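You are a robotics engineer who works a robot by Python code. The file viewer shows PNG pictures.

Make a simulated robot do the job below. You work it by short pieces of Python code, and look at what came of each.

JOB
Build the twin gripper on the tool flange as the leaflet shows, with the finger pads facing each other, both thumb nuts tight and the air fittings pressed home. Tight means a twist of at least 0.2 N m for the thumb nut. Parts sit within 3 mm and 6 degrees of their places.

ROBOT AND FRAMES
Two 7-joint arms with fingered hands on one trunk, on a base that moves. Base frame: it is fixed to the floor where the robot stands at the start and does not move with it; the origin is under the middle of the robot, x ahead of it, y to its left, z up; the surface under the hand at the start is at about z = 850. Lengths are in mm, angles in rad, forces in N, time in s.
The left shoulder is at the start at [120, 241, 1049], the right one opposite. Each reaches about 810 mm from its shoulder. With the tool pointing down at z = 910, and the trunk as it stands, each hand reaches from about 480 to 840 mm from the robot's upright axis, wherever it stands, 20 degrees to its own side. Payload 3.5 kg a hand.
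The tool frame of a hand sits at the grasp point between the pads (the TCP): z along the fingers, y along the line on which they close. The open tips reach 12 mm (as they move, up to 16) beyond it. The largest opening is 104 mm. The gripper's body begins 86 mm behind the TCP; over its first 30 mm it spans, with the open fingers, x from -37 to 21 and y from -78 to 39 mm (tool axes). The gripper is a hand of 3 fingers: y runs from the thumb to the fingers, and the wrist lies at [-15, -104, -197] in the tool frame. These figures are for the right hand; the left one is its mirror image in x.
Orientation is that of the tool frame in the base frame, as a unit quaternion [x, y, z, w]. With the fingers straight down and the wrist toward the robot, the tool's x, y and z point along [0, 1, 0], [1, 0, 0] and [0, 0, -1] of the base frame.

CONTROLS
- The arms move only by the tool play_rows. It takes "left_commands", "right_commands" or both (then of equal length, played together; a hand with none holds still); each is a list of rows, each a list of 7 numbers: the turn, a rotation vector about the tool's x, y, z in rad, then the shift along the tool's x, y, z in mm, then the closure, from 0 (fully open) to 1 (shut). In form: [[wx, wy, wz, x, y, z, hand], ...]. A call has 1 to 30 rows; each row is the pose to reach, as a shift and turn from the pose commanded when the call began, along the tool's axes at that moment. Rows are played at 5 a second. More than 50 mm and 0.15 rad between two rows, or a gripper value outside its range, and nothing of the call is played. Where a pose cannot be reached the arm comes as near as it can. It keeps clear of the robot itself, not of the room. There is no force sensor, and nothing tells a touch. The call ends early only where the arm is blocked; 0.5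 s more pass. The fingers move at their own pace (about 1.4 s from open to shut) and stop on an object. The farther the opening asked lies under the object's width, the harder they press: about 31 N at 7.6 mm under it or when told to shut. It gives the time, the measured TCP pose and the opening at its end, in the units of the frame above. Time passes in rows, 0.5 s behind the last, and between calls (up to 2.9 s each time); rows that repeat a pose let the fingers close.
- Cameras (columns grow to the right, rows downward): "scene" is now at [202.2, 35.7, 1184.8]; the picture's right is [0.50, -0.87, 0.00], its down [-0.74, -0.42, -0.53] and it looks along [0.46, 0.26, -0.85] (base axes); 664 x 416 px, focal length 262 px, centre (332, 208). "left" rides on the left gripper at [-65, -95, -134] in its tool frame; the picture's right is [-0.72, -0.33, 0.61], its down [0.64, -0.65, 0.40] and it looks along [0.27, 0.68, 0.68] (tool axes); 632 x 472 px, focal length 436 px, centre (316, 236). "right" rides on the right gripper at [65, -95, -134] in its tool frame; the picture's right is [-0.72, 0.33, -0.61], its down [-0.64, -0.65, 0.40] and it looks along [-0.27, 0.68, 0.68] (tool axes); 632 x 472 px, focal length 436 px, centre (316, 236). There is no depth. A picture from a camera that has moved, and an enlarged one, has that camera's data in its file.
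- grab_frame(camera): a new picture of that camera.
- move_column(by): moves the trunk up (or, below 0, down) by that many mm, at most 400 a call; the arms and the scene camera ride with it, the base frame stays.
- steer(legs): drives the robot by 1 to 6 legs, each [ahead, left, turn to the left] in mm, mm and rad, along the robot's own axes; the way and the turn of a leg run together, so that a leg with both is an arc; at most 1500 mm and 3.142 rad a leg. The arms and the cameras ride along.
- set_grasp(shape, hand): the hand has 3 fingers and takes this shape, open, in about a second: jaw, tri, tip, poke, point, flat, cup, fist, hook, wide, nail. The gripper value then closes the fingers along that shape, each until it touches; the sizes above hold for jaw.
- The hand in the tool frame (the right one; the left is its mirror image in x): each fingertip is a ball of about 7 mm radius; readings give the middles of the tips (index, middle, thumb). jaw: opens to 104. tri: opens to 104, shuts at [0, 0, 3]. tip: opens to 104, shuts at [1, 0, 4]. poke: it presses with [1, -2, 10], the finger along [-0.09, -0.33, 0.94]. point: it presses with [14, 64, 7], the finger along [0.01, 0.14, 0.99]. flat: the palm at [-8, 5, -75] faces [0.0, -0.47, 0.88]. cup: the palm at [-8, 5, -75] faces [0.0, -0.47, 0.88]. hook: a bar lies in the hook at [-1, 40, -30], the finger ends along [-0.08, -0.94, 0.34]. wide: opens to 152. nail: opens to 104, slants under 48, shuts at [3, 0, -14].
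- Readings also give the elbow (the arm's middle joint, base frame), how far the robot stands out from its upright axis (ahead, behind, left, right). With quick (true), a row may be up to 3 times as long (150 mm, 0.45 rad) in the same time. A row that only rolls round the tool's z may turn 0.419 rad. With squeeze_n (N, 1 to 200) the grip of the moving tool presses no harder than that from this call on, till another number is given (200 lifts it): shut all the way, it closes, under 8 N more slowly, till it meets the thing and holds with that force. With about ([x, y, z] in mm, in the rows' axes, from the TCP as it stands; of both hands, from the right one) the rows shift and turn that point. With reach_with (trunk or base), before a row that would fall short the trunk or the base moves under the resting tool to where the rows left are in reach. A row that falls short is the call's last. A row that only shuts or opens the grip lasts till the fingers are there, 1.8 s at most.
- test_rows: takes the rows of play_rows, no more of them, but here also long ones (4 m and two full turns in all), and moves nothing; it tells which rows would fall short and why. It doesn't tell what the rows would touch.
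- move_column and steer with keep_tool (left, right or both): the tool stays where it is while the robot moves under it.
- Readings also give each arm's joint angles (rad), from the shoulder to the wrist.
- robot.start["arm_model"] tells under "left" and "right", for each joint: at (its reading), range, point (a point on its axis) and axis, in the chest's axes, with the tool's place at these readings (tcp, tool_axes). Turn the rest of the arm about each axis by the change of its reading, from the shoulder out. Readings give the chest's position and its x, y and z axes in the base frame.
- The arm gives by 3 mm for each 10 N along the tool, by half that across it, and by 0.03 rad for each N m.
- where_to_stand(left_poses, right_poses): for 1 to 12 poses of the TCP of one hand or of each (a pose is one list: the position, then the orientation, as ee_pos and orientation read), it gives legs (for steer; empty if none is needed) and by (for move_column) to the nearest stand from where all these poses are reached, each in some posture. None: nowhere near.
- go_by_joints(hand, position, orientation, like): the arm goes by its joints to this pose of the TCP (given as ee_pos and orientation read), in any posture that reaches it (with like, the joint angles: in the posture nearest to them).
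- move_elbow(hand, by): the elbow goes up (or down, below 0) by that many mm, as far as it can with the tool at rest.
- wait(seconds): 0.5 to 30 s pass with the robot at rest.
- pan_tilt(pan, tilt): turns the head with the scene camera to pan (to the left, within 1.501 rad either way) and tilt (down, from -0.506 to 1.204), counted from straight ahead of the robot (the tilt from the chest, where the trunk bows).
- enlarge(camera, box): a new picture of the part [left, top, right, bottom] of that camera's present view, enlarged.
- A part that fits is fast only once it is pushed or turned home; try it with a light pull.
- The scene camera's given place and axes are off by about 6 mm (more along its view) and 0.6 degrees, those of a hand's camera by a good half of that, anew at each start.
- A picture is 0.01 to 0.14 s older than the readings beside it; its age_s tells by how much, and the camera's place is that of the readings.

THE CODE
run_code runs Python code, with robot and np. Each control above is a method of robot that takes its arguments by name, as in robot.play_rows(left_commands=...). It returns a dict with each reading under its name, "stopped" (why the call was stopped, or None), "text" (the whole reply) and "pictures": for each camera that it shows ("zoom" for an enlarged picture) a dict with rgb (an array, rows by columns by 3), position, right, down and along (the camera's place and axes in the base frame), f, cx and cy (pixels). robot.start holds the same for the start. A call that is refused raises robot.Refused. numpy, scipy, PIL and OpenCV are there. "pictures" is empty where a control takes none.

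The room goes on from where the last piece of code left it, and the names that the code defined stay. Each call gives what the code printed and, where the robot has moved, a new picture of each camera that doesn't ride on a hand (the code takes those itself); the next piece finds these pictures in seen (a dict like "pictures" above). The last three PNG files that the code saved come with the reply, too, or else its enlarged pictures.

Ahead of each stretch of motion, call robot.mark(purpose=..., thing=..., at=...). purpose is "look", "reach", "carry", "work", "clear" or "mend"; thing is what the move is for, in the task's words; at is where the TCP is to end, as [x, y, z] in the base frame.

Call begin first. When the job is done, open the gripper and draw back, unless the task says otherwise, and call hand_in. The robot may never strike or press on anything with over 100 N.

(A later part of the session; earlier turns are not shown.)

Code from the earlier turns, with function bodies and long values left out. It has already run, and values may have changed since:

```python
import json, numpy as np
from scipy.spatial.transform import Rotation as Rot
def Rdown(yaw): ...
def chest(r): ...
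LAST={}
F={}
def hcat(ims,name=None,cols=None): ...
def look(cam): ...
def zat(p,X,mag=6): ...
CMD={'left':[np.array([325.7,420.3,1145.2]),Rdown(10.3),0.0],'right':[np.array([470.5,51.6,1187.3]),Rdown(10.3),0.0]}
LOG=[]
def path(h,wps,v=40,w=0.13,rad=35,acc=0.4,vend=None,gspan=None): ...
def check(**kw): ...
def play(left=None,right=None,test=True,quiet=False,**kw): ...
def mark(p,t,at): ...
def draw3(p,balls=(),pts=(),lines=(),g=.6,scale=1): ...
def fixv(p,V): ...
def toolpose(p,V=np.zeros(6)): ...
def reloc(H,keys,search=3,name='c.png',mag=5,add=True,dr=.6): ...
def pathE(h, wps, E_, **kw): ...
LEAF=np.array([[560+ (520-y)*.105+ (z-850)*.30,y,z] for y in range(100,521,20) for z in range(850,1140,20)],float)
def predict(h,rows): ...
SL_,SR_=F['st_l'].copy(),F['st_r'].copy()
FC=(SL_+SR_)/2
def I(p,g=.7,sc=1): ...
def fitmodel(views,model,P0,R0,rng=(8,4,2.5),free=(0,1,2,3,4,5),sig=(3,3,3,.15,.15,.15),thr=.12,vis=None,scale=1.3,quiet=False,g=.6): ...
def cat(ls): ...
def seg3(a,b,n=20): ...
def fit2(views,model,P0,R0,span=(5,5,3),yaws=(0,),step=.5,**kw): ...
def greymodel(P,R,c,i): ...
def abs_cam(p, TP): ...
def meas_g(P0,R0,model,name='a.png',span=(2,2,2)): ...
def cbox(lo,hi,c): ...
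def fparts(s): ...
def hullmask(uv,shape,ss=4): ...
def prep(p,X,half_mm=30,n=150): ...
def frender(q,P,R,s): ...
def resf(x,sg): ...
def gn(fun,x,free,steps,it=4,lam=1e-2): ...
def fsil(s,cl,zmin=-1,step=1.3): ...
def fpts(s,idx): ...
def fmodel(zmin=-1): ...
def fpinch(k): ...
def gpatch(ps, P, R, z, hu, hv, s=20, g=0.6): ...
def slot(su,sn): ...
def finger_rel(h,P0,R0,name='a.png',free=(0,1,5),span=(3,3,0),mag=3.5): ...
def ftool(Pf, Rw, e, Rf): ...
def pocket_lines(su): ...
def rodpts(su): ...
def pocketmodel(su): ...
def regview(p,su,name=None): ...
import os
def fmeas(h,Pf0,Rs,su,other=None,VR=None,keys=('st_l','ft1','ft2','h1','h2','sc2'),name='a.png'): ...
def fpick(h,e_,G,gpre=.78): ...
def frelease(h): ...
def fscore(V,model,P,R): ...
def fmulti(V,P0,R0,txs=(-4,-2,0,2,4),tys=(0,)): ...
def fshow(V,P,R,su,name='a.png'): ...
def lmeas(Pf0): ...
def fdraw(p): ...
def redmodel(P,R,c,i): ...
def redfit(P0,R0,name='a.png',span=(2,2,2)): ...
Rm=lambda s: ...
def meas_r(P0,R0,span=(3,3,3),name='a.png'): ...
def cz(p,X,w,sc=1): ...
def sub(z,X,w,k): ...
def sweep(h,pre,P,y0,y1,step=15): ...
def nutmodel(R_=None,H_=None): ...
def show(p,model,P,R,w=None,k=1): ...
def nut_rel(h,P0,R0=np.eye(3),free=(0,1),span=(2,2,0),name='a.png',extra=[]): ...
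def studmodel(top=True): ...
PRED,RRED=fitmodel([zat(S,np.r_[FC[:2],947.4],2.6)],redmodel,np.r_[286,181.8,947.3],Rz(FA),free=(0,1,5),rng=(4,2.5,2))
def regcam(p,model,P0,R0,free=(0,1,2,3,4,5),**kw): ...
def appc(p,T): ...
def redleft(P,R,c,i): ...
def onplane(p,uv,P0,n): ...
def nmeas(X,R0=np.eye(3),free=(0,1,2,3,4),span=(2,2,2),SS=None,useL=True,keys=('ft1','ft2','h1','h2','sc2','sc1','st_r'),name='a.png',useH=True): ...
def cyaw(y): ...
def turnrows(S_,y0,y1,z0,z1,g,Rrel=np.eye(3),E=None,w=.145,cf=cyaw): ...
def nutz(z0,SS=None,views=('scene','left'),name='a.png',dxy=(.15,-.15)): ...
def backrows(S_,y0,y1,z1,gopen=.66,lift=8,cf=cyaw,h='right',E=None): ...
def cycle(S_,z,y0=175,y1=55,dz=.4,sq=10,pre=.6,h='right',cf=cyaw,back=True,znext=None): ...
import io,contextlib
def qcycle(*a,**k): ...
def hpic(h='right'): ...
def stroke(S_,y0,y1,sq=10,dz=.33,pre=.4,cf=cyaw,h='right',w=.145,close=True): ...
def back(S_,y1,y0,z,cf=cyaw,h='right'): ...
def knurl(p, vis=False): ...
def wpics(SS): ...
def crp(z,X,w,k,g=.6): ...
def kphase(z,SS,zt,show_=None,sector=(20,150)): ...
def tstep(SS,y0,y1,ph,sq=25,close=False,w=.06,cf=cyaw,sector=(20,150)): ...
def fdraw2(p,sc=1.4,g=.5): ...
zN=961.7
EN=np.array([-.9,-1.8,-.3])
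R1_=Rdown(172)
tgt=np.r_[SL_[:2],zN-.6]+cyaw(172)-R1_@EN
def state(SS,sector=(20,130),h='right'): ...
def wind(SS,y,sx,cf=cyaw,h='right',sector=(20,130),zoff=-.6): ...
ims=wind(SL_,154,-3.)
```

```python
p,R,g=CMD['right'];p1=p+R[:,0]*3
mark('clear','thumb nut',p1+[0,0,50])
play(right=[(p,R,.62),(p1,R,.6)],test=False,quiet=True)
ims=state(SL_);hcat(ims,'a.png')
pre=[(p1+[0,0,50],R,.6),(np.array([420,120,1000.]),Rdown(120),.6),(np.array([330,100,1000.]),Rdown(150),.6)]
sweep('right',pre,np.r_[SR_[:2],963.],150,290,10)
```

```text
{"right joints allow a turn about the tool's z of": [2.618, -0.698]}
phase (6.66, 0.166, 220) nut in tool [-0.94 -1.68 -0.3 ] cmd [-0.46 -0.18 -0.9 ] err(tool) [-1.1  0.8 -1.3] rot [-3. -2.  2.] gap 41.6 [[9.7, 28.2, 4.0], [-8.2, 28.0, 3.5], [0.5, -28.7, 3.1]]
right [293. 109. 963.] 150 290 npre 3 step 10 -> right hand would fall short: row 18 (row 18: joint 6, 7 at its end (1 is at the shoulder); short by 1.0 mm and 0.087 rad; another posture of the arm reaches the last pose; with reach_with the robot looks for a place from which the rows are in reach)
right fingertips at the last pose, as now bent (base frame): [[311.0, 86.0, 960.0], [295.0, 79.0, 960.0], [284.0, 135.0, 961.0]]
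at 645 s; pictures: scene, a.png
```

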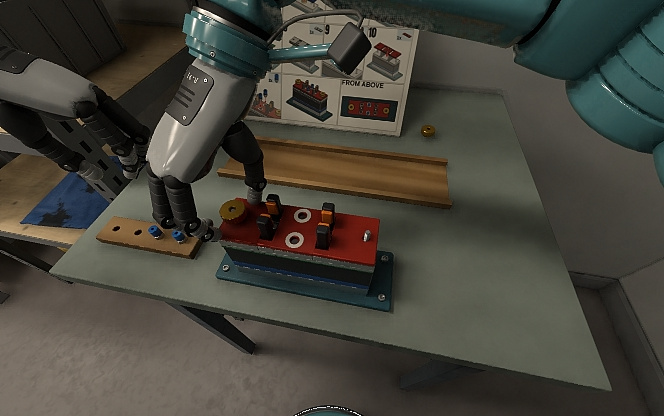

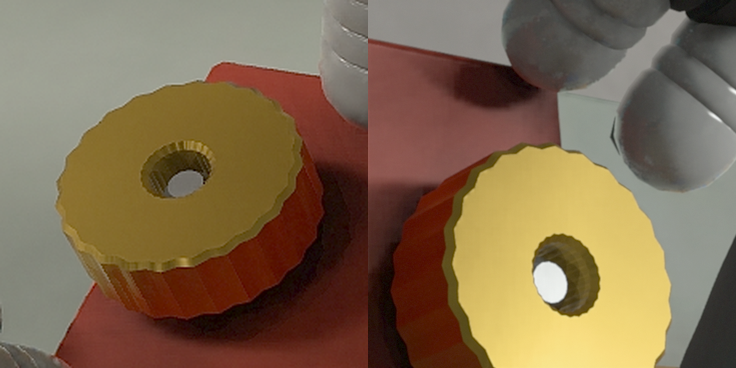

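```python
N1=np.r_[631.85,47.65,862.8]
i=np.argsort(np.linalg.norm(LEAF-N1,axis=1))[:3];print(LEAF[i].round(0), LEAF[LEAF[:,1]<125].round(0)[::6])
GN=np.array([-.8,-1.2,.3])
for yw in(10,40,60,80,100):
    R=Rdown(yw);p=N1-R@GN
    pts=np.array([[x,y,z] for x in(-20,20) for y,z in((32,8),(68,-30),(74,-60),(-45,-15),(-68,-70))])@R.T+p
    d=np.linalg.norm(pts[:,None]-LEAF[None],axis=2).min();print(yw,'hand to leaflet',d.round(0),'max y',pts[:,1].max().round(0))
```

```text
[[610. 100. 870.]
 [604. 100. 850.]
 [616. 100. 890.]] [[ 604.  100.  850.]
 [ 640.  100.  970.]
 [ 676.  100. 1090.]
 [ 620.  120.  910.]
 [ 656.  120. 1030.]]
10 hand to leaflet 47.0 max y 81.0
40 hand to leaflet 40.0 max y 112.0
60 hand to leaflet 27.0 max y 123.0
80 hand to leaflet 9.0 max y 125.0
100 hand to leaflet 14.0 max y 125.0
at 645 s; pictures: none, as the robot has not moved
```

```python
Rn=Rdown(35);pN=N1-Rn@GN;c=CMD['right']
rr=path('right',[(c[0]+[0,0,52],None),((440,120,1010),100),(pN+[-15,-3,70],40),(pN+[0,0,40],Rn),(pN+[0,0,17]+[1.2,-1.5,0],Rn)],v=40,w=.14,rad=25,vend=6,acc=.3)
print(len(rr),check(right=rr));predict('right',rr)
HP=np.array([[x,y,z] for x in(-20,20) for y,z in((32,8),(68,-30),(74,-60),(-45,-15),(-68,-70))])
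print('hand-leaflet',min(np.linalg.norm((HP@R.T+p)[:,None]-LEAF[None],axis=2).min() for p,R,g in rr))
mark('reach','thumb nut',pN)
play(right=rr,squeeze_n=200)
S=look('scene')
E1,n1,Pn_,Rn_=nut_rel('right',N1,span=(4,4,0),extra=[I(zat(S,N1,6),.6,1.3)])
E1b,n1,Pn_b,Rn_=nut_rel('right',Pn_,free=(0,1,2),span=(1,1,1),name='b.png');os.remove('b.png')
```

```text
21 ['every row is in reach']
min clear post/leaflet/stud, elbow z [ 279.   36.   79. 1128.] end q [ 2.25  0.46 -2.13  1.37  1.72 -0.7   0.47] elbow [ 371. -225. 1140.]
hand-leaflet 8.168905819691995
t=649.2 n=21 right cmd [633.6  47.5 880.1] err [0.9 1.  1.5] rot [ 1. -3.  1.] gap 41.6 tips [[9.7, 28.2, 4.0], [-8.2, 28.0, 3.5], [0.5, -28.7, 3.1]] elbow [371.0, -220.2, 1147.5] q [2.267, 0.45, -2.171, 1.36, 1.752, -0.667, 0.464]
{"right joints allow a turn about the tool's z of": [1.745, -1.047]}
fit P [633.12  46.94 862.8 ] d [-0.23 -0.21  0.  ] rot deg [0. 0. 0.] inl [0.8]
nut top in tool [-0.03 -1.63 17.68] axis [-0.     0.005 -1.   ]
fit P [633.38  46.95 862.45] d [ 0.26  0.01 -0.35] rot deg [0. 0. 0.] inl [0.8]
nut top in tool [-0.17 -1.41 18.03] axis [-0.     0.005 -1.   ]
at 649 s; pictures: scene, a.png
```

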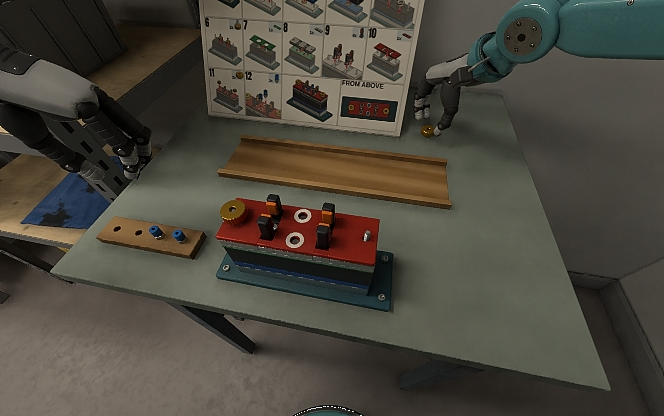

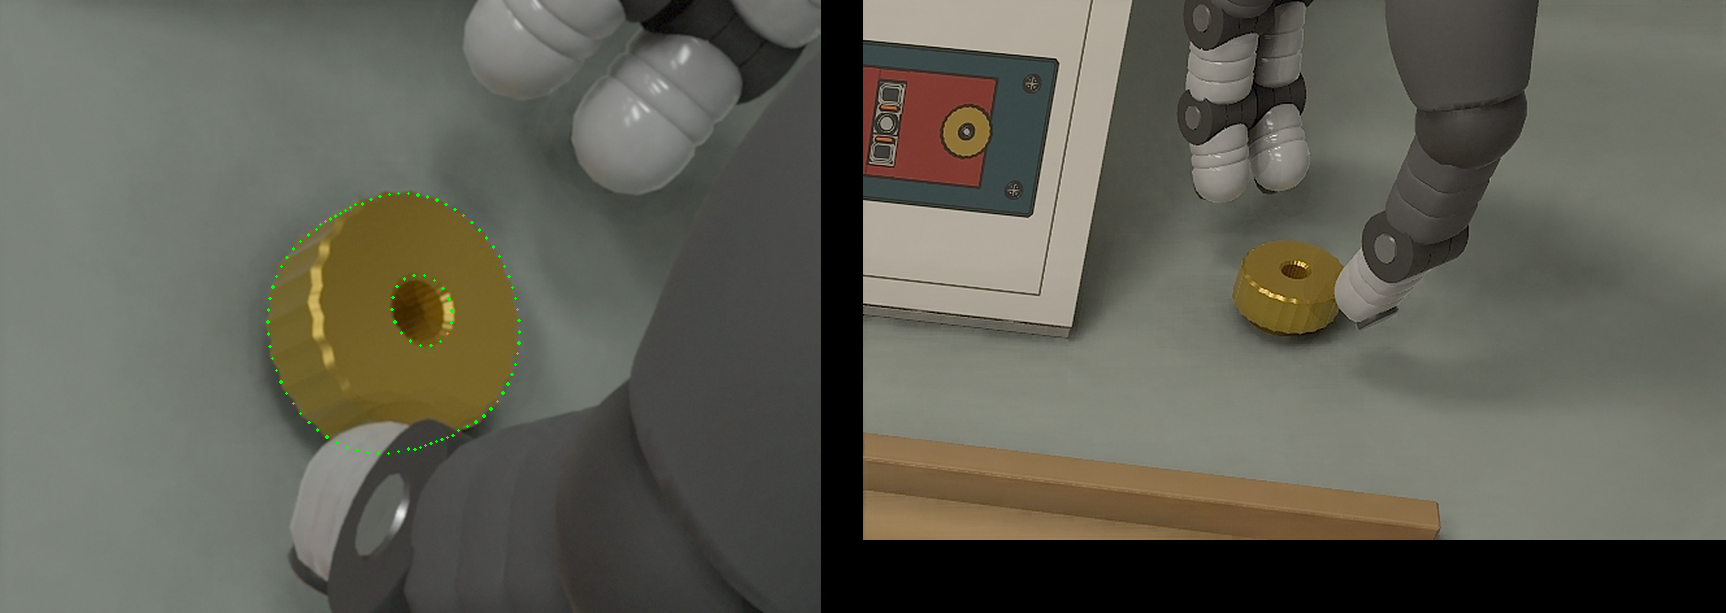

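```python
p,R,g=CMD['right'];p2=p+R@np.array([.7,-.3,17.8])
play(right=path('right',[(p2+[0,0,9],None),(p2,None,.62)],v=6,rad=3,vend=1.5),quiet=True)
play(right=[(p2,R,1)]*2,test=False,squeeze_n=10)
S=look('scene')
E1,n1,Pn_,Rn_=nut_rel('right',Pn_,free=(0,1,2),span=(2,2,1),extra=[I(zat(S,N1,6),.6,1.3)])
ys=232;Rp=Rdown(ys);hovN=np.r_[SR_[:2],958.8+14.3+2.5]+[1.5,.3,0];p,R,g=CMD['right']
rr=pathE('right',[(p+R@E1+[-6,-12,45],35),((520,-10,985),75),((380,50,1010),165),(hovN+[8,-8,35],ys-6),(hovN+[0,0,16],Rp),(hovN,Rp)],E1,v=34,w=.14,rad=30,vend=4,acc=.25)
print(len(rr),check(right=rr));predict('right',rr)
print('hand-leaflet',min(np.linalg.norm((HP@R.T+p)[:,None]-LEAF[None],axis=2).min() for p,R,g in rr))
```

```text
{"right joints allow a turn about the tool's z of": [1.745, -1.047]}
t=652.1 n=2 right cmd [632.9  47.9 862.3] err [1.3 0.6 1.1] rot [ 1. -3.  1.] gap 20.5 tips [[9.3, 15.3, 4.4], [-9.1, 15.1, 3.4], [0.6, -18.8, 2.6]] elbow [374.6, -222.8, 1140.6] q [2.239, 0.447, -2.185, 1.368, 1.712, -0.635, 0.494]
{"right joints allow a turn about the tool's z of": [1.745, -1.047]}
fit P [631.54  47.06 862.23] d [ 0.42  0.12 -0.57] rot deg [0. 0. 0.] inl [0.69]
nut top in tool [-0.23 -1.34 -0.58] axis [-0.     0.004 -1.   ]
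32 ['right hand would fall short: row 25, 26, 27, 28, 29, 30 (row 25: joint 1, 7 at its end (1 is at the shoulder); short by 3.0 mm and 0.698 rad; another posture of the arm reaches the last pose; with reach_with the robot looks for a place from which the rows are in reach)']
min clear post/leaflet/stud, elbow z [ 316.   37.   81. 1142.] end q [ 2.28 -0.01 -1.63  1.52  2.48 -1.97 -2.26] elbow [ 355.  -80. 1172.]
hand-leaflet 10.44486519111393
at 652 s; pictures: scene, a.png
```

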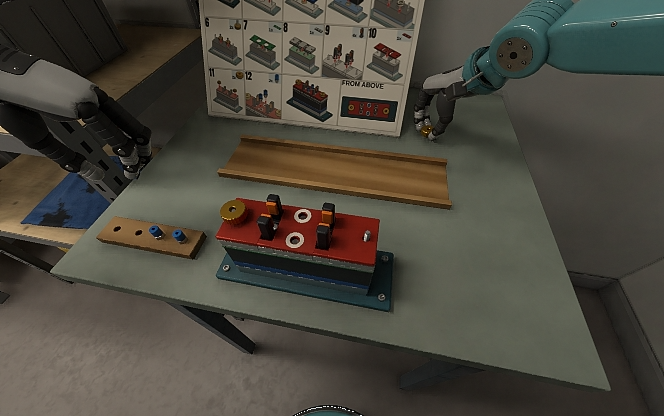

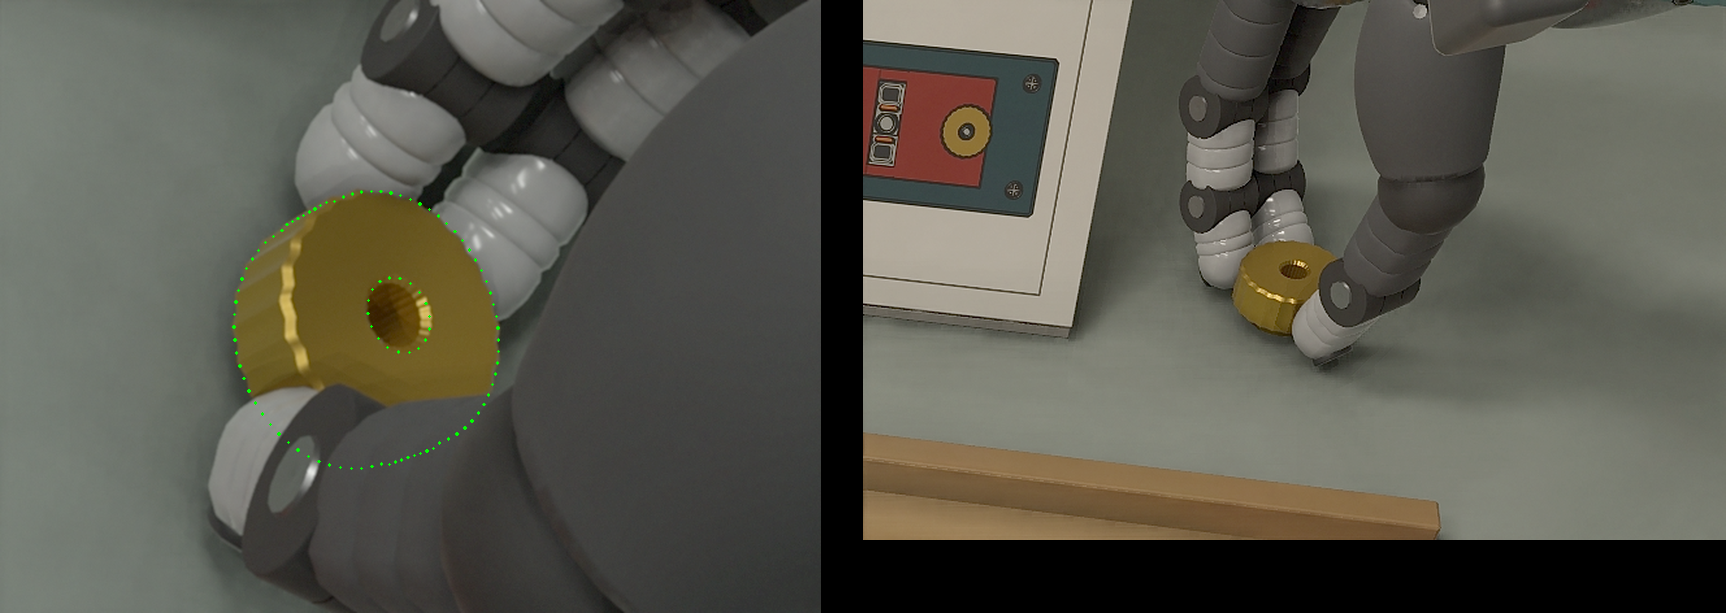

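```python
cands=[[(p+R@E1+[-8,-18,35],35),((540,-50,950),100),((400,20,1000),180)],
       [(p+R@E1+[-8,-18,35],35),((560,-50,930),90),((420,10,990),170)],
       [(p+R@E1+[-8,-18,35],35),((540,-30,950),110),((430,50,1000),190)]]
for cd in cands:
    rr=pathE('right',cd+[(hovN+[10,-10,33],ys-6),(hovN+[0,0,16],Rp),(hovN,Rp)],E1,v=36,w=.145,rad=30,vend=4,acc=.3)
    print(len(rr),check(right=rr));predict('right',rr)
    print('hand-leaflet',min(np.linalg.norm((HP@R_.T+p_)[:,None]-LEAF[None],axis=2).min() for p_,R_,g_ in rr))
```

```text
31 ['right hand would fall short: row 25, 26, 27, 28, 29, 30 (row 25: joint 1, 5, 7 at its end (1 is at the shoulder); short by 4.0 mm and 0.593 rad; another posture of the arm reaches the last pose; with reach_with the robot looks for a place from which the rows are in reach)']
min clear post/leaflet/stud, elbow z [ 316.   40.   81. 1115.] end q [ 2.28 -0.01 -1.63  1.52  2.48 -1.97 -2.26] elbow [ 355.  -80. 1171.]
hand-leaflet 16.866937331598375
31 ['right hand would fall short: row 25, 26, 27, 28, 29, 30 (row 25: joint 1, 5, 7 at its end (1 is at the shoulder); short by 4.0 mm and 0.576 rad; another posture of the arm reaches the last pose; with reach_with the robot looks for a place from which the rows are in reach)']
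min clear post/leaflet/stud, elbow z [ 316.   40.   81. 1110.] end q [ 2.28 -0.01 -1.63  1.52  2.48 -1.97 -2.26] elbow [ 355.  -80. 1171.]
hand-leaflet 20.39056511135184
31 ['right hand would fall short: row 25, 26, 27, 28, 29, 30 (row 25: joint 1, 5, 7 at its end (1 is at the shoulder); short by 4.0 mm and 0.541 rad; another posture of the arm reaches the last pose; with reach_with the robot looks for a place from which the rows are in reach)']
min clear post/leaflet/stud, elbow z [ 316.   40.   81. 1112.] end q [ 2.3  -0.01 -1.66  1.52  2.5  -1.96 -2.29] elbow [ 352.  -80. 1178.]
hand-leaflet 12.923697091819774
at 652 s; pictures: scene
```

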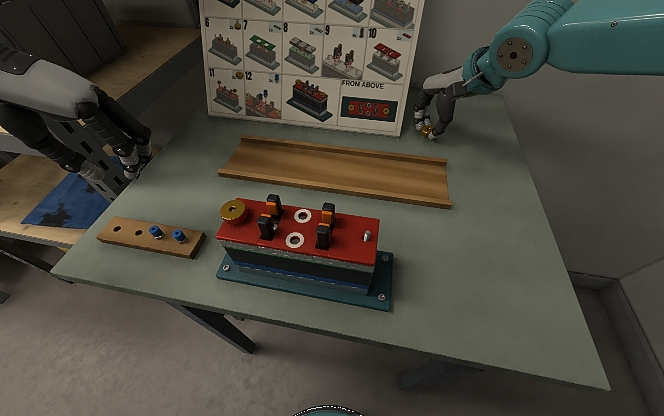

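```python
def torows(h,rows):
    p0,R0_,_=CMD[h];out=[];prev=np.zeros(3)
    for p,R,g in rows:
        v=Rot.from_matrix(R0_.T@R).as_rotvec();a=np.linalg.norm(v)
        if a>1.5:
            alt=v*(1-2*np.pi/a)
            if np.linalg.norm(alt-prev)<np.linalg.norm(v-prev): v=alt
        prev=v;out.append([float(x) for x in list(v)+list(R0_.T@(p-p0))+[min(1,max(0,g))]])
    return out
cd=[(p+R@E1+[-6,-22,30],35),((565,-55,930),85),((420,10,990),170)]
rr=pathE('right',cd+[(hovN+[10,-10,33],ys-6),(hovN+[0,0,16],Rp),(hovN,Rp)],E1,v=38,w=.148,rad=30,vend=5,acc=.32)
print(len(rr),check(right=rr));predict('right',rr)
print('hand-leaflet',[round(np.linalg.norm((HP@R_.T+p_)[:,None]-LEAF[None],axis=2).min()) for p_,R_,g_ in rr[:12]])
```

```text
30 ['every row is in reach']
min clear post/leaflet/stud, elbow z [ 316.   42.   81. 1111.] end q [ 2.28 -0.01 -1.63  1.52  2.48 -1.97 -2.27] elbow [ 355.  -80. 1173.]
hand-leaflet [44, 45, 32, 29, 43, 64, 75, 88, 100, 114, 130, 145]
at 652 s; pictures: scene
```

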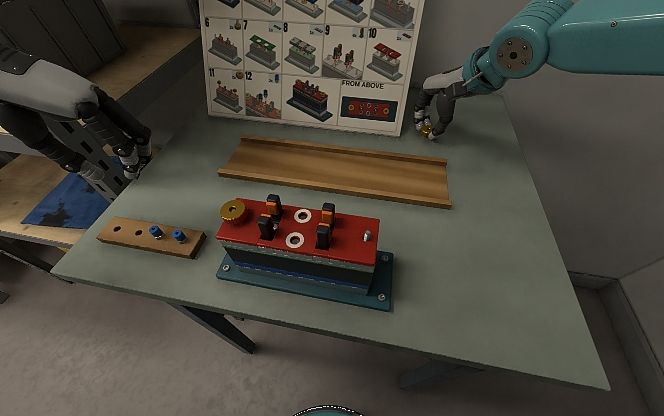

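```python
mark('carry','thumb nut',np.r_[SR_[:2],966])
play(right=rr)
KN=('sc1','sc2','sc3','sc4','st_l')
S=look('scene');H=look('right');X=SR_+[0,0,16.8]
hcat([I(zat(S,X,5),.6,1.2),I(H,.6,1.2)],'b.png')
print([k for k in F if k.startswith(('sc','st'))],F['sc3'],F['sc4'])
```

```text
t=658.6 n=30 right cmd [293.9 107.9 975. ] err [ 0.2 -0.6  1.2] rot [ 1.  2. -5.] gap 19.6 tips [[9.3, 15.3, 4.4], [-8.4, 15.1, 4.6], [0.6, -18.8, 2.6]] elbow [355.8, -80.2, 1169.7] q [2.279, -0.01, -1.628, 1.52, 2.482, -1.977, -2.264]
{"right joints allow a turn about the tool's z of": [2.443, -0.873]}
['st_l', 'st_r', 'sc1', 'sc2', 'sc3', 'sc4'] [322.86791347  81.67674994 861.81084599] [269.24763556  76.21813412 861.58093313]
at 659 s; pictures: scene, b.png
```

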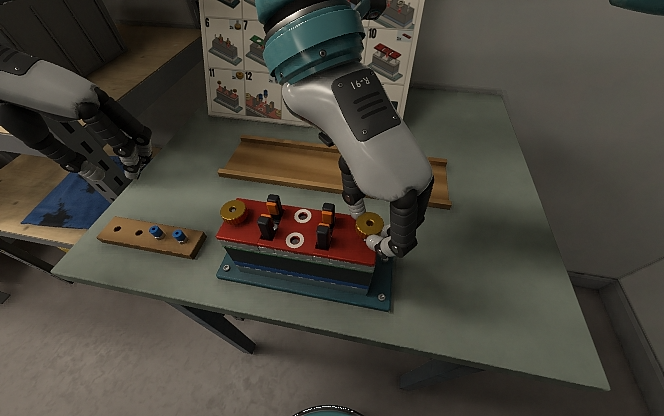

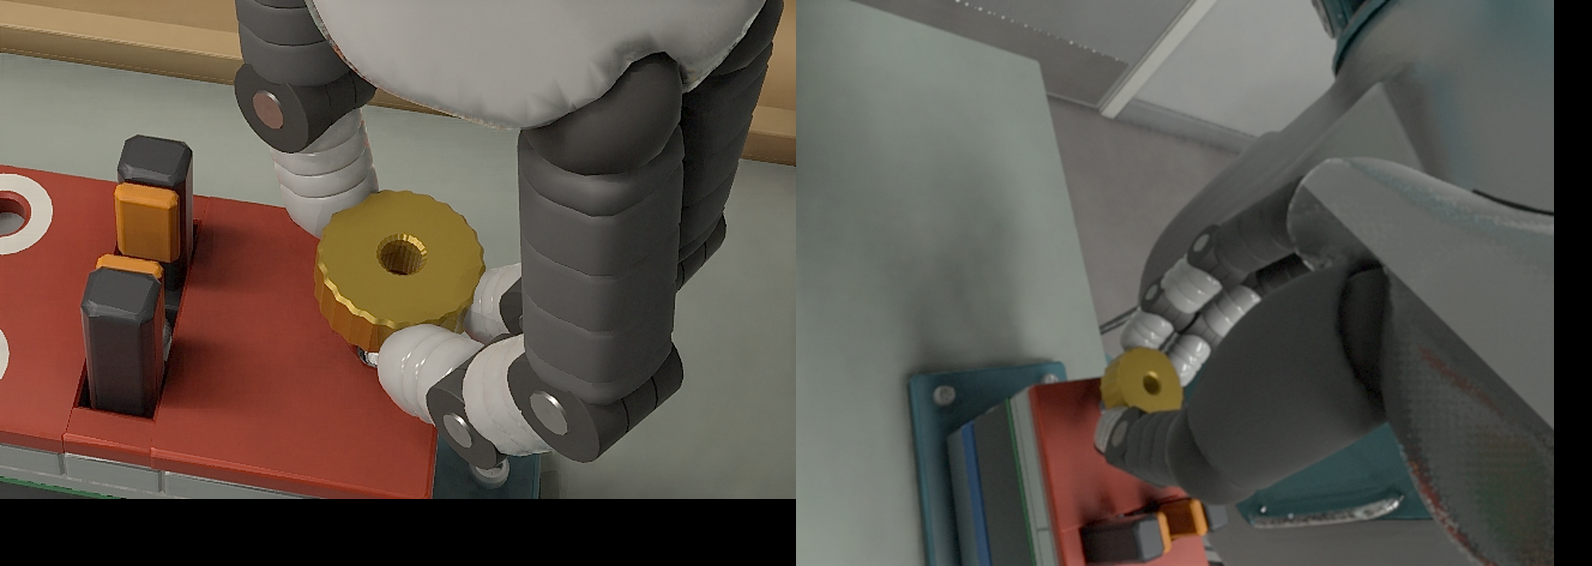

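```python
zs3=zat(S,np.r_[FC[:2],947.4],2.6)
Pchk,Rchk=fitmodel([zs3],redmodel,PRED,RRED,free=(0,1,5),rng=(4,2.5,2))
def redright(P,R,c,i):
    cl=R.T@(c-P);Ls=[]
    for s in(-1,1): Ls.append(seg3([5,s*27.8,-.3 if s*cl[1]<27.8 else -5.7],[80,s*27.8,-.3 if s*cl[1]<27.8 else -5.7],30))
    zz=-.3 if cl[0]<85 else -5.7;Ls.append(seg3([84.8,-24,zz],[84.8,24,zz],20))
    for su,sn in((1,1),(1,-1)):
        Pf,Rf_=slot(su,sn);a,b=fmodel(17)(Pf,Rf_,c,0);Ls.append(((Pf+a@Rf_.T-PRED)@RRED,b@Rf_.T@RRED))
    return cat(Ls)
def nmeas2(X,span=(2,2,2),free=(0,1,2,3,4),keys=('sc3','sc4'),name='a.png'):
    S=look('scene');H=look('right');VR,TP=reloc(H,list(keys),name=None)
    Hc=fixv(H,VR);zh=fixv(zat(H,X,3),VR);zs=zat(S,X,6)
    P,R=fit2([zs,zh],nutmodel(),X,np.eye(3),span=span,free=free,sig=(3,3,3,.1,.1,.1))
    print('top-stud',(P-SR_).round(2),'base-stud',(P-14.3*R[:,2]-SR_).round(2),'axis',R[:,2].round(3),'in tool',(TP[1].T@(P-TP[0])).round(2))
    ims=[draw3(v,pts=list(P+nutmodel()(P,R,v['position'],0)[0]@R.T)+list(PRED+redright(PRED,RRED,v['position'],0)[0]@RRED.T),scale=1.3) for v in(zs,zh)];hcat(ims,name);return P,R,TP
Pn_,Rn_,TP=nmeas2(X,span=(3,3,3))
```

```text
fit P [284.95 181.85 947.3 ] d [-0.89 -0.05  0.  ] rot deg [0.   0.   0.15] inl [0.6]
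reloc n 1 V [ 1.68 -0.1   0.56  0.05  0.34 -0.05] res [0.04] TCP-cmd [-1.34 -0.57  1.47] rot [-0.7  2.5 -4. ]
fit P [292.77 108.24 976.11] d [-0.3  -0.07  0.01] rot deg [ 1.01 -1.03  0.  ] inl [0.79, 0.78]
top-stud [-0.3  -0.57 17.31] base-stud [-0.04 -0.32  3.01] axis [-0.018 -0.018  1.   ] in tool [-0.42 -0.82  0.38]
at 659 s; pictures: a.png
```

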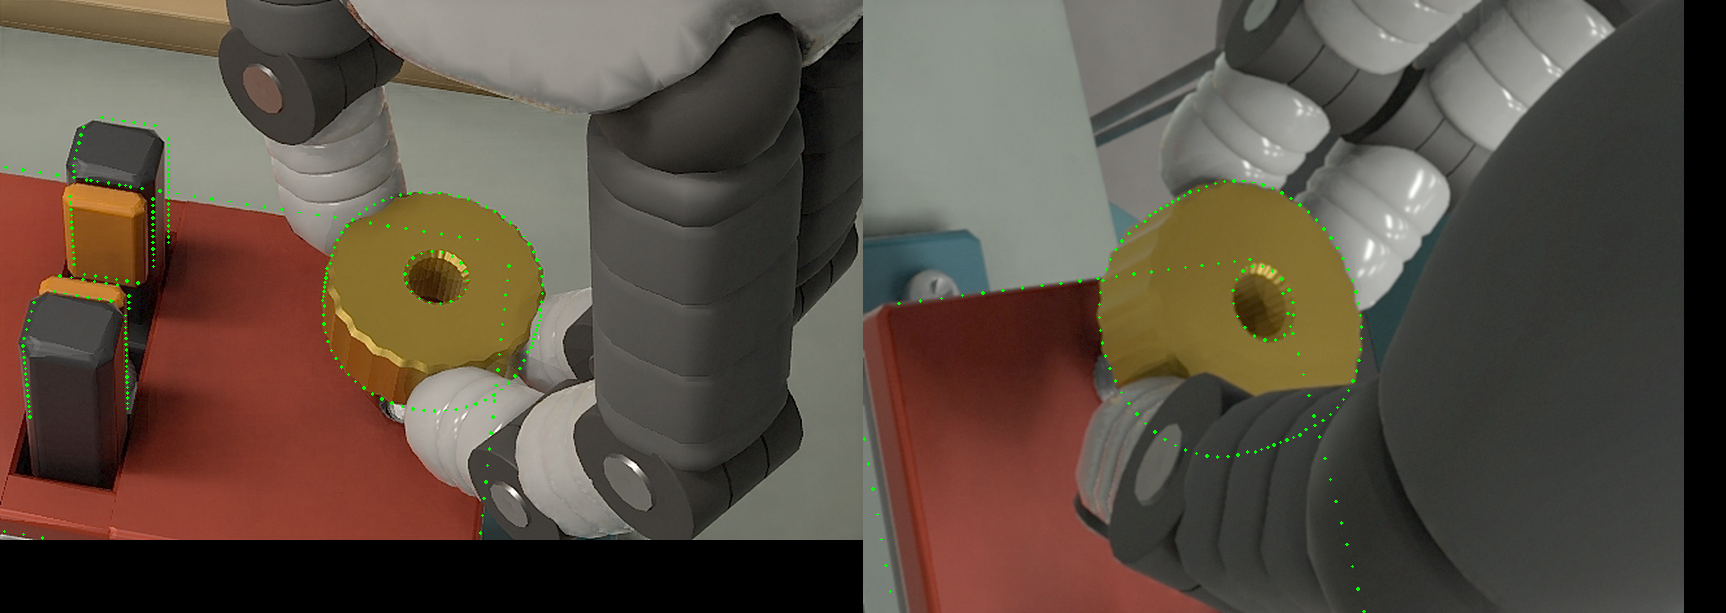

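```python
p,R,g=CMD['right']
play(right=path('right',[(p+[.1,.4,-2],None),(p+[.1,.4,-10.9],None)],v=2,rad=.5))
Pn_,Rn_,TP=nmeas2(SR_+[0,0,7.3],span=(1,1,3))
p,R,g=CMD['right'];print('cmd nut centre - stud',(p+R@np.array([-.6,-1.2,0])-SR_).round(2))
```

```text
t=660.7 n=8 right cmd [294.  108.3 964.1] err [0.2 0.5 2.4] rot [ 1.  2. -5.] gap 19.5 tips [[8.7, 13.3, 4.0], [-8.4, 15.1, 4.6], [0.6, -18.8, 2.6]] elbow [352.2, -80.3, 1173.4] q [2.297, -0.012, -1.669, 1.534, 2.491, -1.943, -2.288]
{"right joints allow a turn about the tool's z of": [2.443, -0.873]}
reloc n 1 V [ 2.5  -0.39  0.71  0.12  0.39 -0.03] res [0.05] TCP-cmd [-1.55 -0.82  2.7 ] rot [-0.2  2.8 -3.7]
fit P [292.53 108.84 966.48] d [-0.03  0.04 -0.12] rot deg [-0.74 -0.36  0.  ] inl [0.76, 0.67]
top-stud [-0.53  0.04  7.68] base-stud [-0.44 -0.15 -6.62] axis [-0.006  0.013  1.   ] in tool [-0.79 -1.11  0.35]
cmd nut centre - stud [1.22 0.81 5.32]
at 661 s; pictures: scene, a.png
```

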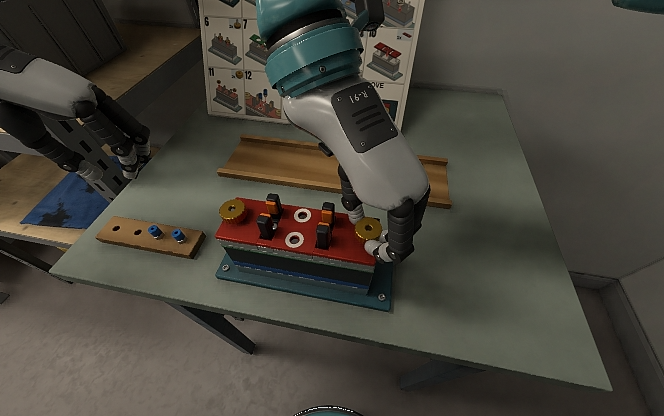

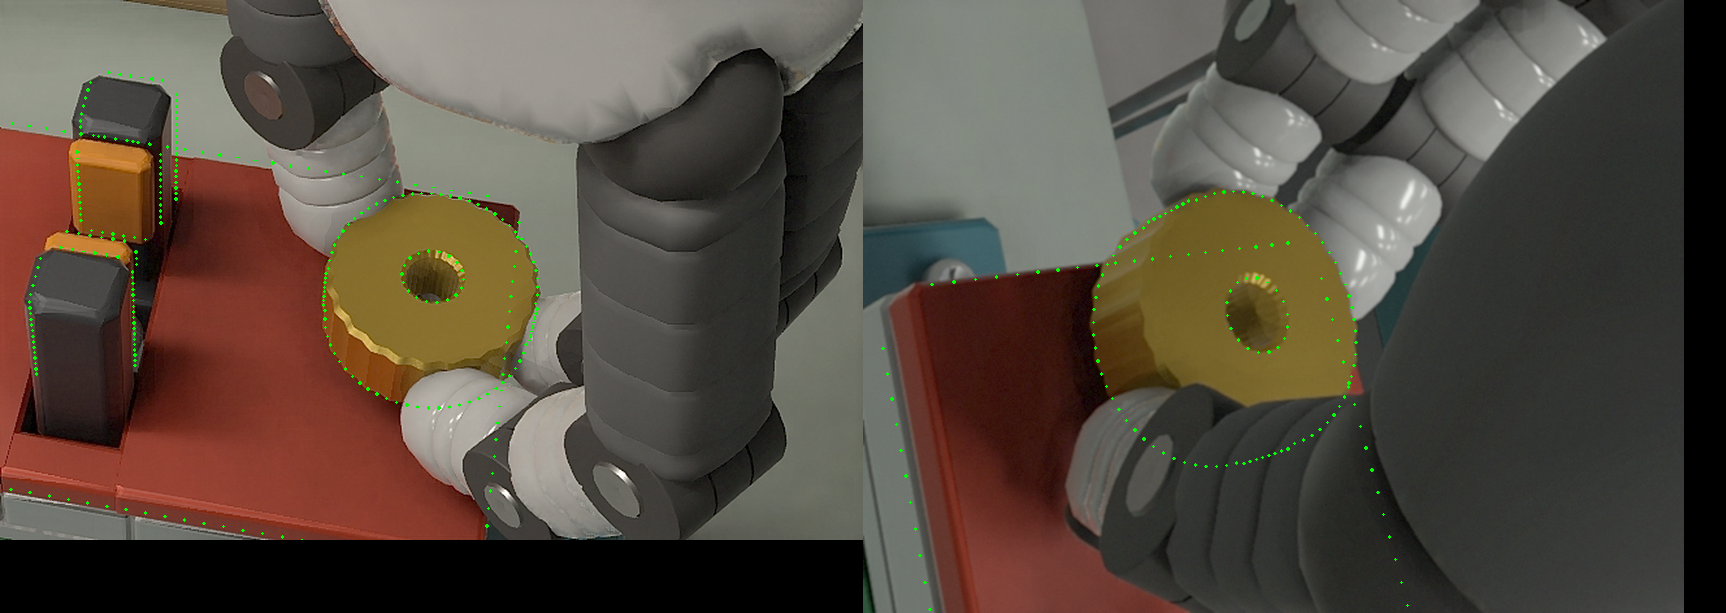

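```python
S=look('scene');H=look('right');VR,TP=reloc(H,['sc3','sc4'],name=None)
Pq=lambda u,v,z:np.r_[(PRED+RRED@[u,v,0])[:2],z]
hcat([I(zat(S,Pq(50,-28,942),6),.55,1.3),I(zat(S,Pq(-50,-28,942),6),.55,1.3),I(zat(H,Pq(60,28,942),4),.55,1.3),I(zat(look('left'),Pq(-80,0,942),4),.55,1.3)],'a.png',2)
```

```text
reloc n 1 V [ 2.49 -0.39  0.71  0.12  0.39 -0.03] res [0.05] TCP-cmd [-1.54 -0.82  2.69] rot [-0.2  2.8 -3.7]
at 661 s; pictures: a.png
```

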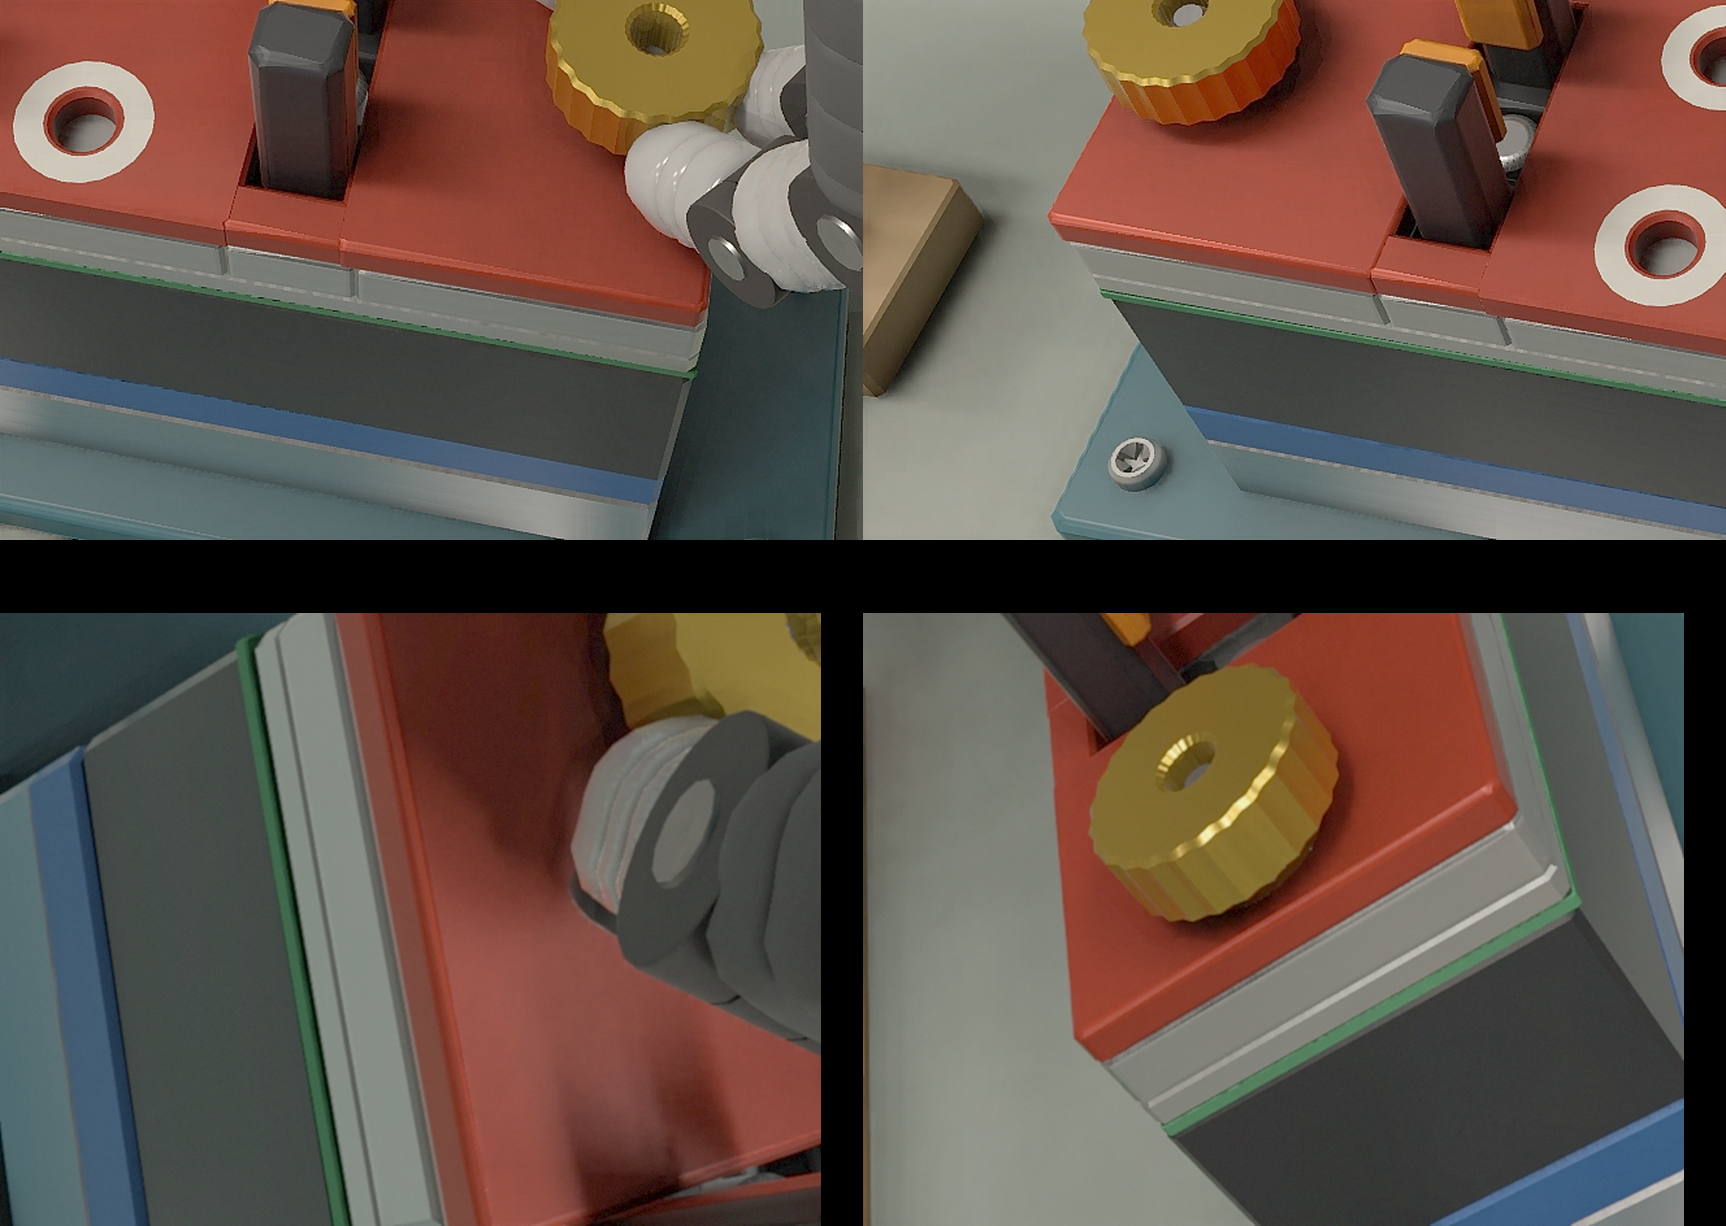

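```python
EN=np.array([-.7,-1.3,0.])
def cr(y): return np.array([np.interp(y,[156,233],[1.55,1.4]),np.interp(y,[156,233],[-.3,.7]),0])
YA_,YB_=233,156
def rcycle(zc0,zc1,znext,first=False,sq=10):
    p,R,g=CMD['right']
    rows=([] if first else [(p,R,1.)])+turnrows(SR_,232 if first else YA_,YB_,zc0,zc1,1.,cf=cr)
    with contextlib.redirect_stdout(io.StringIO()):
        play(right=rows,squeeze_n=sq,quiet=True)
    pp=hpic();TP=toolpose(pp);P,R_=fit2([pp],nutmodel(),TP[0]+TP[1]@np.array([-1.5,-1.8,0]),TP[1]@np.diag([1,-1,-1.]),span=(4,3,0),free=(0,1),quiet=True);E=TP[1].T@(P-TP[0])
    rz=LOG[-1][4][2]*1e3;print(f"t={LAST['time']} gap {LAST['right_finger_gap']} err {LOG[-1][3].round(1)} rotz {rz:.0f} nut in tool {E.round(1)}",end=' ')
    return pp,E,rz
def rback(znext):
    p,R,g=CMD['right'];zc=(p+R@EN)[2]
    with contextlib.redirect_stdout(io.StringIO()):
        play(right=[(p,R,.63)]+turnrows(SR_,YB_,YA_,zc+.5,znext,.63,cf=cr),quiet=True)
def rz_(z0): return nutz(z0,SS=SR_,views=('scene',),name=None,dxy=(-.4,0))[0]
mark('work','thumb nut',np.r_[SR_[:2],962])
zR=966.3;ims=[]
for k in range(4):
    pp,E,rz=rcycle(zR-1.9 if k==0 else zR-1.2,zR-1.9,0,first=k==0);ims.append(I(pp,.6,.75))
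    rback(zR-.2-.9);zR=rz_(zR-.2)
hcat(ims,'a.png')
```

```text
t=663.4 gap 20.7 err [1.5 0.5 1.1] rotz -4 nut in tool [-0.4 -1.1  0. ] nut top z [np.float64(966.27)]
t=670.9 gap 22.1 err [0.7 0.6 0.9] rotz 3 nut in tool [-1.  -1.1  0. ] nut top z [np.float64(966.07)]
t=678.7 gap 17.2 err [ 1.5 -0.4  2.7] rotz -1 nut in tool [-0.5 -0.8  0. ] nut top z [np.float64(965.68)]
t=686.5 gap 18.6 err [0.7 1.  0.8] rotz 1 nut in tool [-0.6 -1.  -0. ] nut top z [np.float64(965.74)]
at 691 s; pictures: scene, a.png
```

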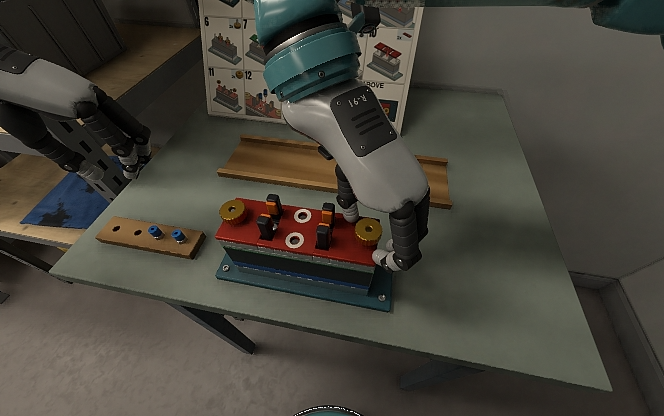

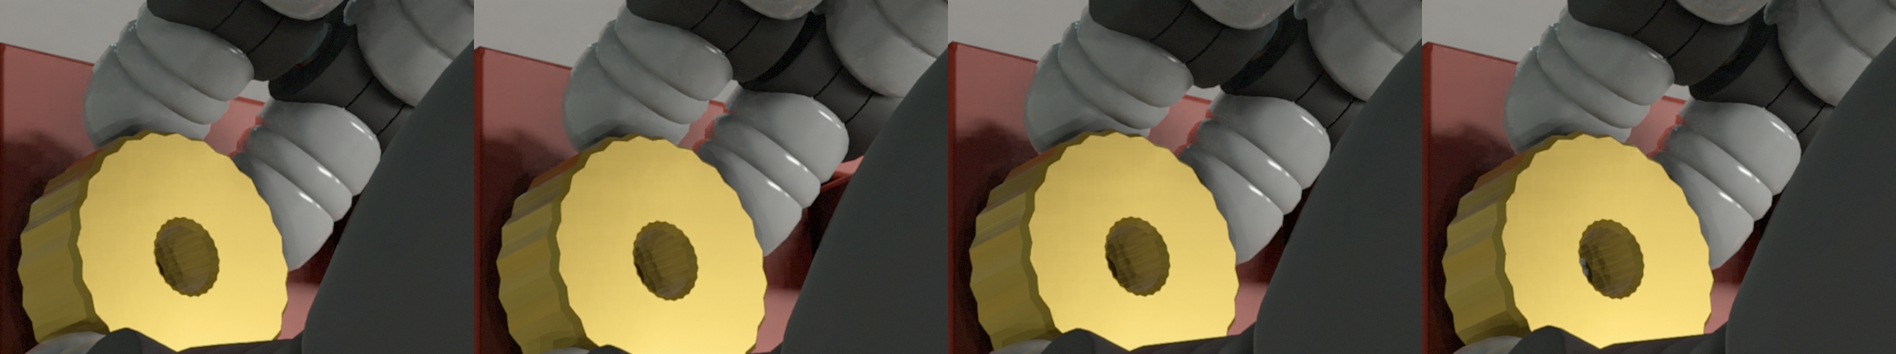

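```python
zR=965.6;ims=[];bound=False
def runs(n):
    global zR,bound
    ims=[]
    for k in range(n):
        pp,E,rz=rcycle(zR-1.1,zR-1.4,0);ims.append(I(pp,.6,.5))
        if E[0]<-2.1 or rz>9: bound=True;print('BOUND');break
        rback(zR-.21-.9);zR=.6*(zR-.214)+.4*rz_(zR-.2)
    hcat(ims,'a.png',6)
runs(12);print(zR)
```

```text
t=694.4 gap 17.4 err [-0.5  1.2  0.7] rotz 0 nut in tool [-0.7 -0.8  0. ] nut top z [np.float64(965.55)]
t=703.3 gap 17.2 err [-1.9  1.7  1.4] rotz -4 nut in tool [-0.1 -4.4 -0. ] nut top z [np.float64(965.17)]
t=711.7 gap 17.8 err [-0.2  0.8  1.3] rotz 0 nut in tool [-0.7 -3.   0. ] nut top z [np.float64(965.14)]
t=719.7 gap 19.1 err [0.4 0.4 1.9] rotz -4 nut in tool [-0.4 -2.7 -0. ] nut top z [np.float64(964.69)]
t=728.6 gap 20.4 err [-0.4 -0.3  0.9] rotz 1 nut in tool [-0.8 -1.7  0. ] nut top z [np.float64(964.81)]
t=736.2 gap 19.3 err [ 0.3 -0.3  1.7] rotz 3 nut in tool [-1.  -1.8  0. ] nut top z [np.float64(963.79)]
t=743.9 gap 18.4 err [-1.   0.4  1.3] rotz 3 nut in tool [-0.9 -2.4  0. ] nut top z [np.float64(964.04)]
t=751.5 gap 20.8 err [-0.9  0.1  1.5] rotz 0 nut in tool [-0.9 -2.6  0. ] nut top z [np.float64(964.41)]
t=759.1 gap 17.3 err [-1.2 -0.2  1.4] rotz 1 nut in tool [-0.6 -2.2  0. ] nut top z [np.float64(963.85)]
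t=767.5 gap 19.5 err [-1.5  0.4  2.5] rotz -4 nut in tool [-1.  -3.5  0. ] nut top z [np.float64(964.28)]
t=775.5 gap 19.2 err [-1.3  0.4  1.4] rotz -1 nut in tool [-1.2 -3.5  0. ] nut top z [np.float64(963.58)]
t=783.2 gap 16.3 err [-1.  1.  2.] rotz -1 nut in tool [ 0.4 -3.9 -0. ] nut top z [np.float64(964.64)]
963.9082347078266
at 787 s; pictures: scene, a.png
```

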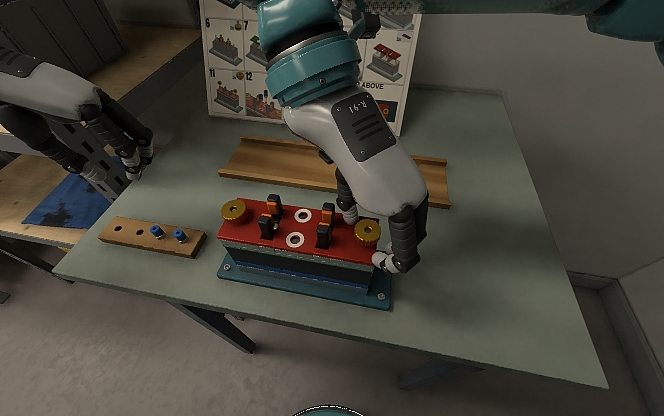

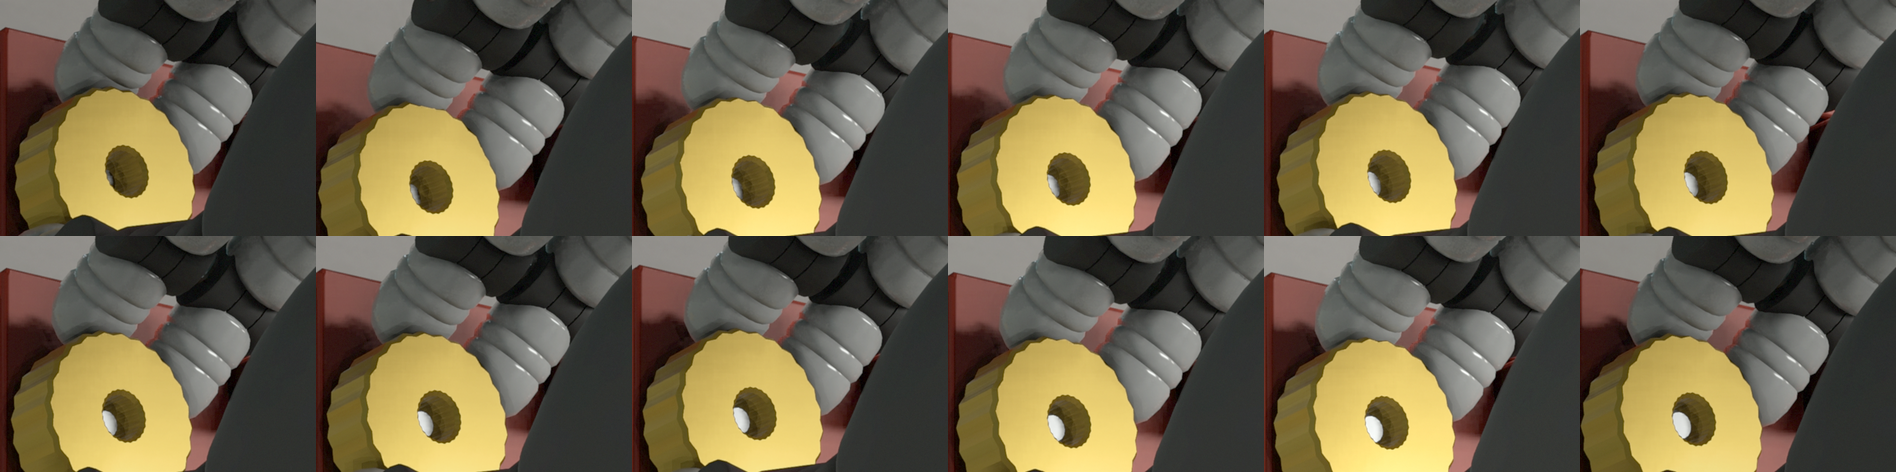

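```python
S=look('scene');print(S['position'],chest(LAST)[0],LAST['right_joint angles'],LAST['right_elbow'],LOG[-1][3].round(1),(LOG[-1][4]*1e3).round(0))
zs3=zat(S,np.r_[FC[:2],947.4],2.6)
Pchk,Rchk=fitmodel([zs3],redmodel,PRED,RRED,free=(0,1,2,5),rng=(8,4,2.5,2))
for SS in(SL_,SR_):
    z=zat(S,np.r_[SS[:2],962],6);P,R=fit2([z],nutmodel(),np.r_[SS[:2],962.],np.eye(3),span=(3,3,0),free=(0,1),quiet=True);print('apparent xy at z=962',(P-SS)[:2].round(2))
E1,n1,Pn_,Rn_=nut_rel('right',np.r_[SR_[:2]+[1.5,0],962.5],free=(0,1,2),span=(3,3,2),extra=[I(z,.6,1.3)])
```

```text
[ 145.72980598   99.77322505 1184.79251559] [  28.1   72.  1055. ] [2.238, -0.012, -1.618, 1.548, 2.44, -1.969, -2.253] [358.9, -80.5, 1161.7] [-1.3  0.3 -0.3] [ 2. -1.  0.]
fit P [286.94 182.55 945.49] d [ 1.1   0.66 -1.81] rot deg [0.   0.   0.06] inl [0.61]
apparent xy at z=962 [ 0.68 -0.56]
apparent xy at z=962 [1.3  0.38]
fit P [294.76 109.34 963.22] d [0.19 0.04 0.22] rot deg [0. 0. 0.] inl [0.97]
nut top in tool [ 1.22 -3.71 -1.  ] axis [ 0.001 -0.001 -1.   ]
at 787 s; pictures: a.png
```

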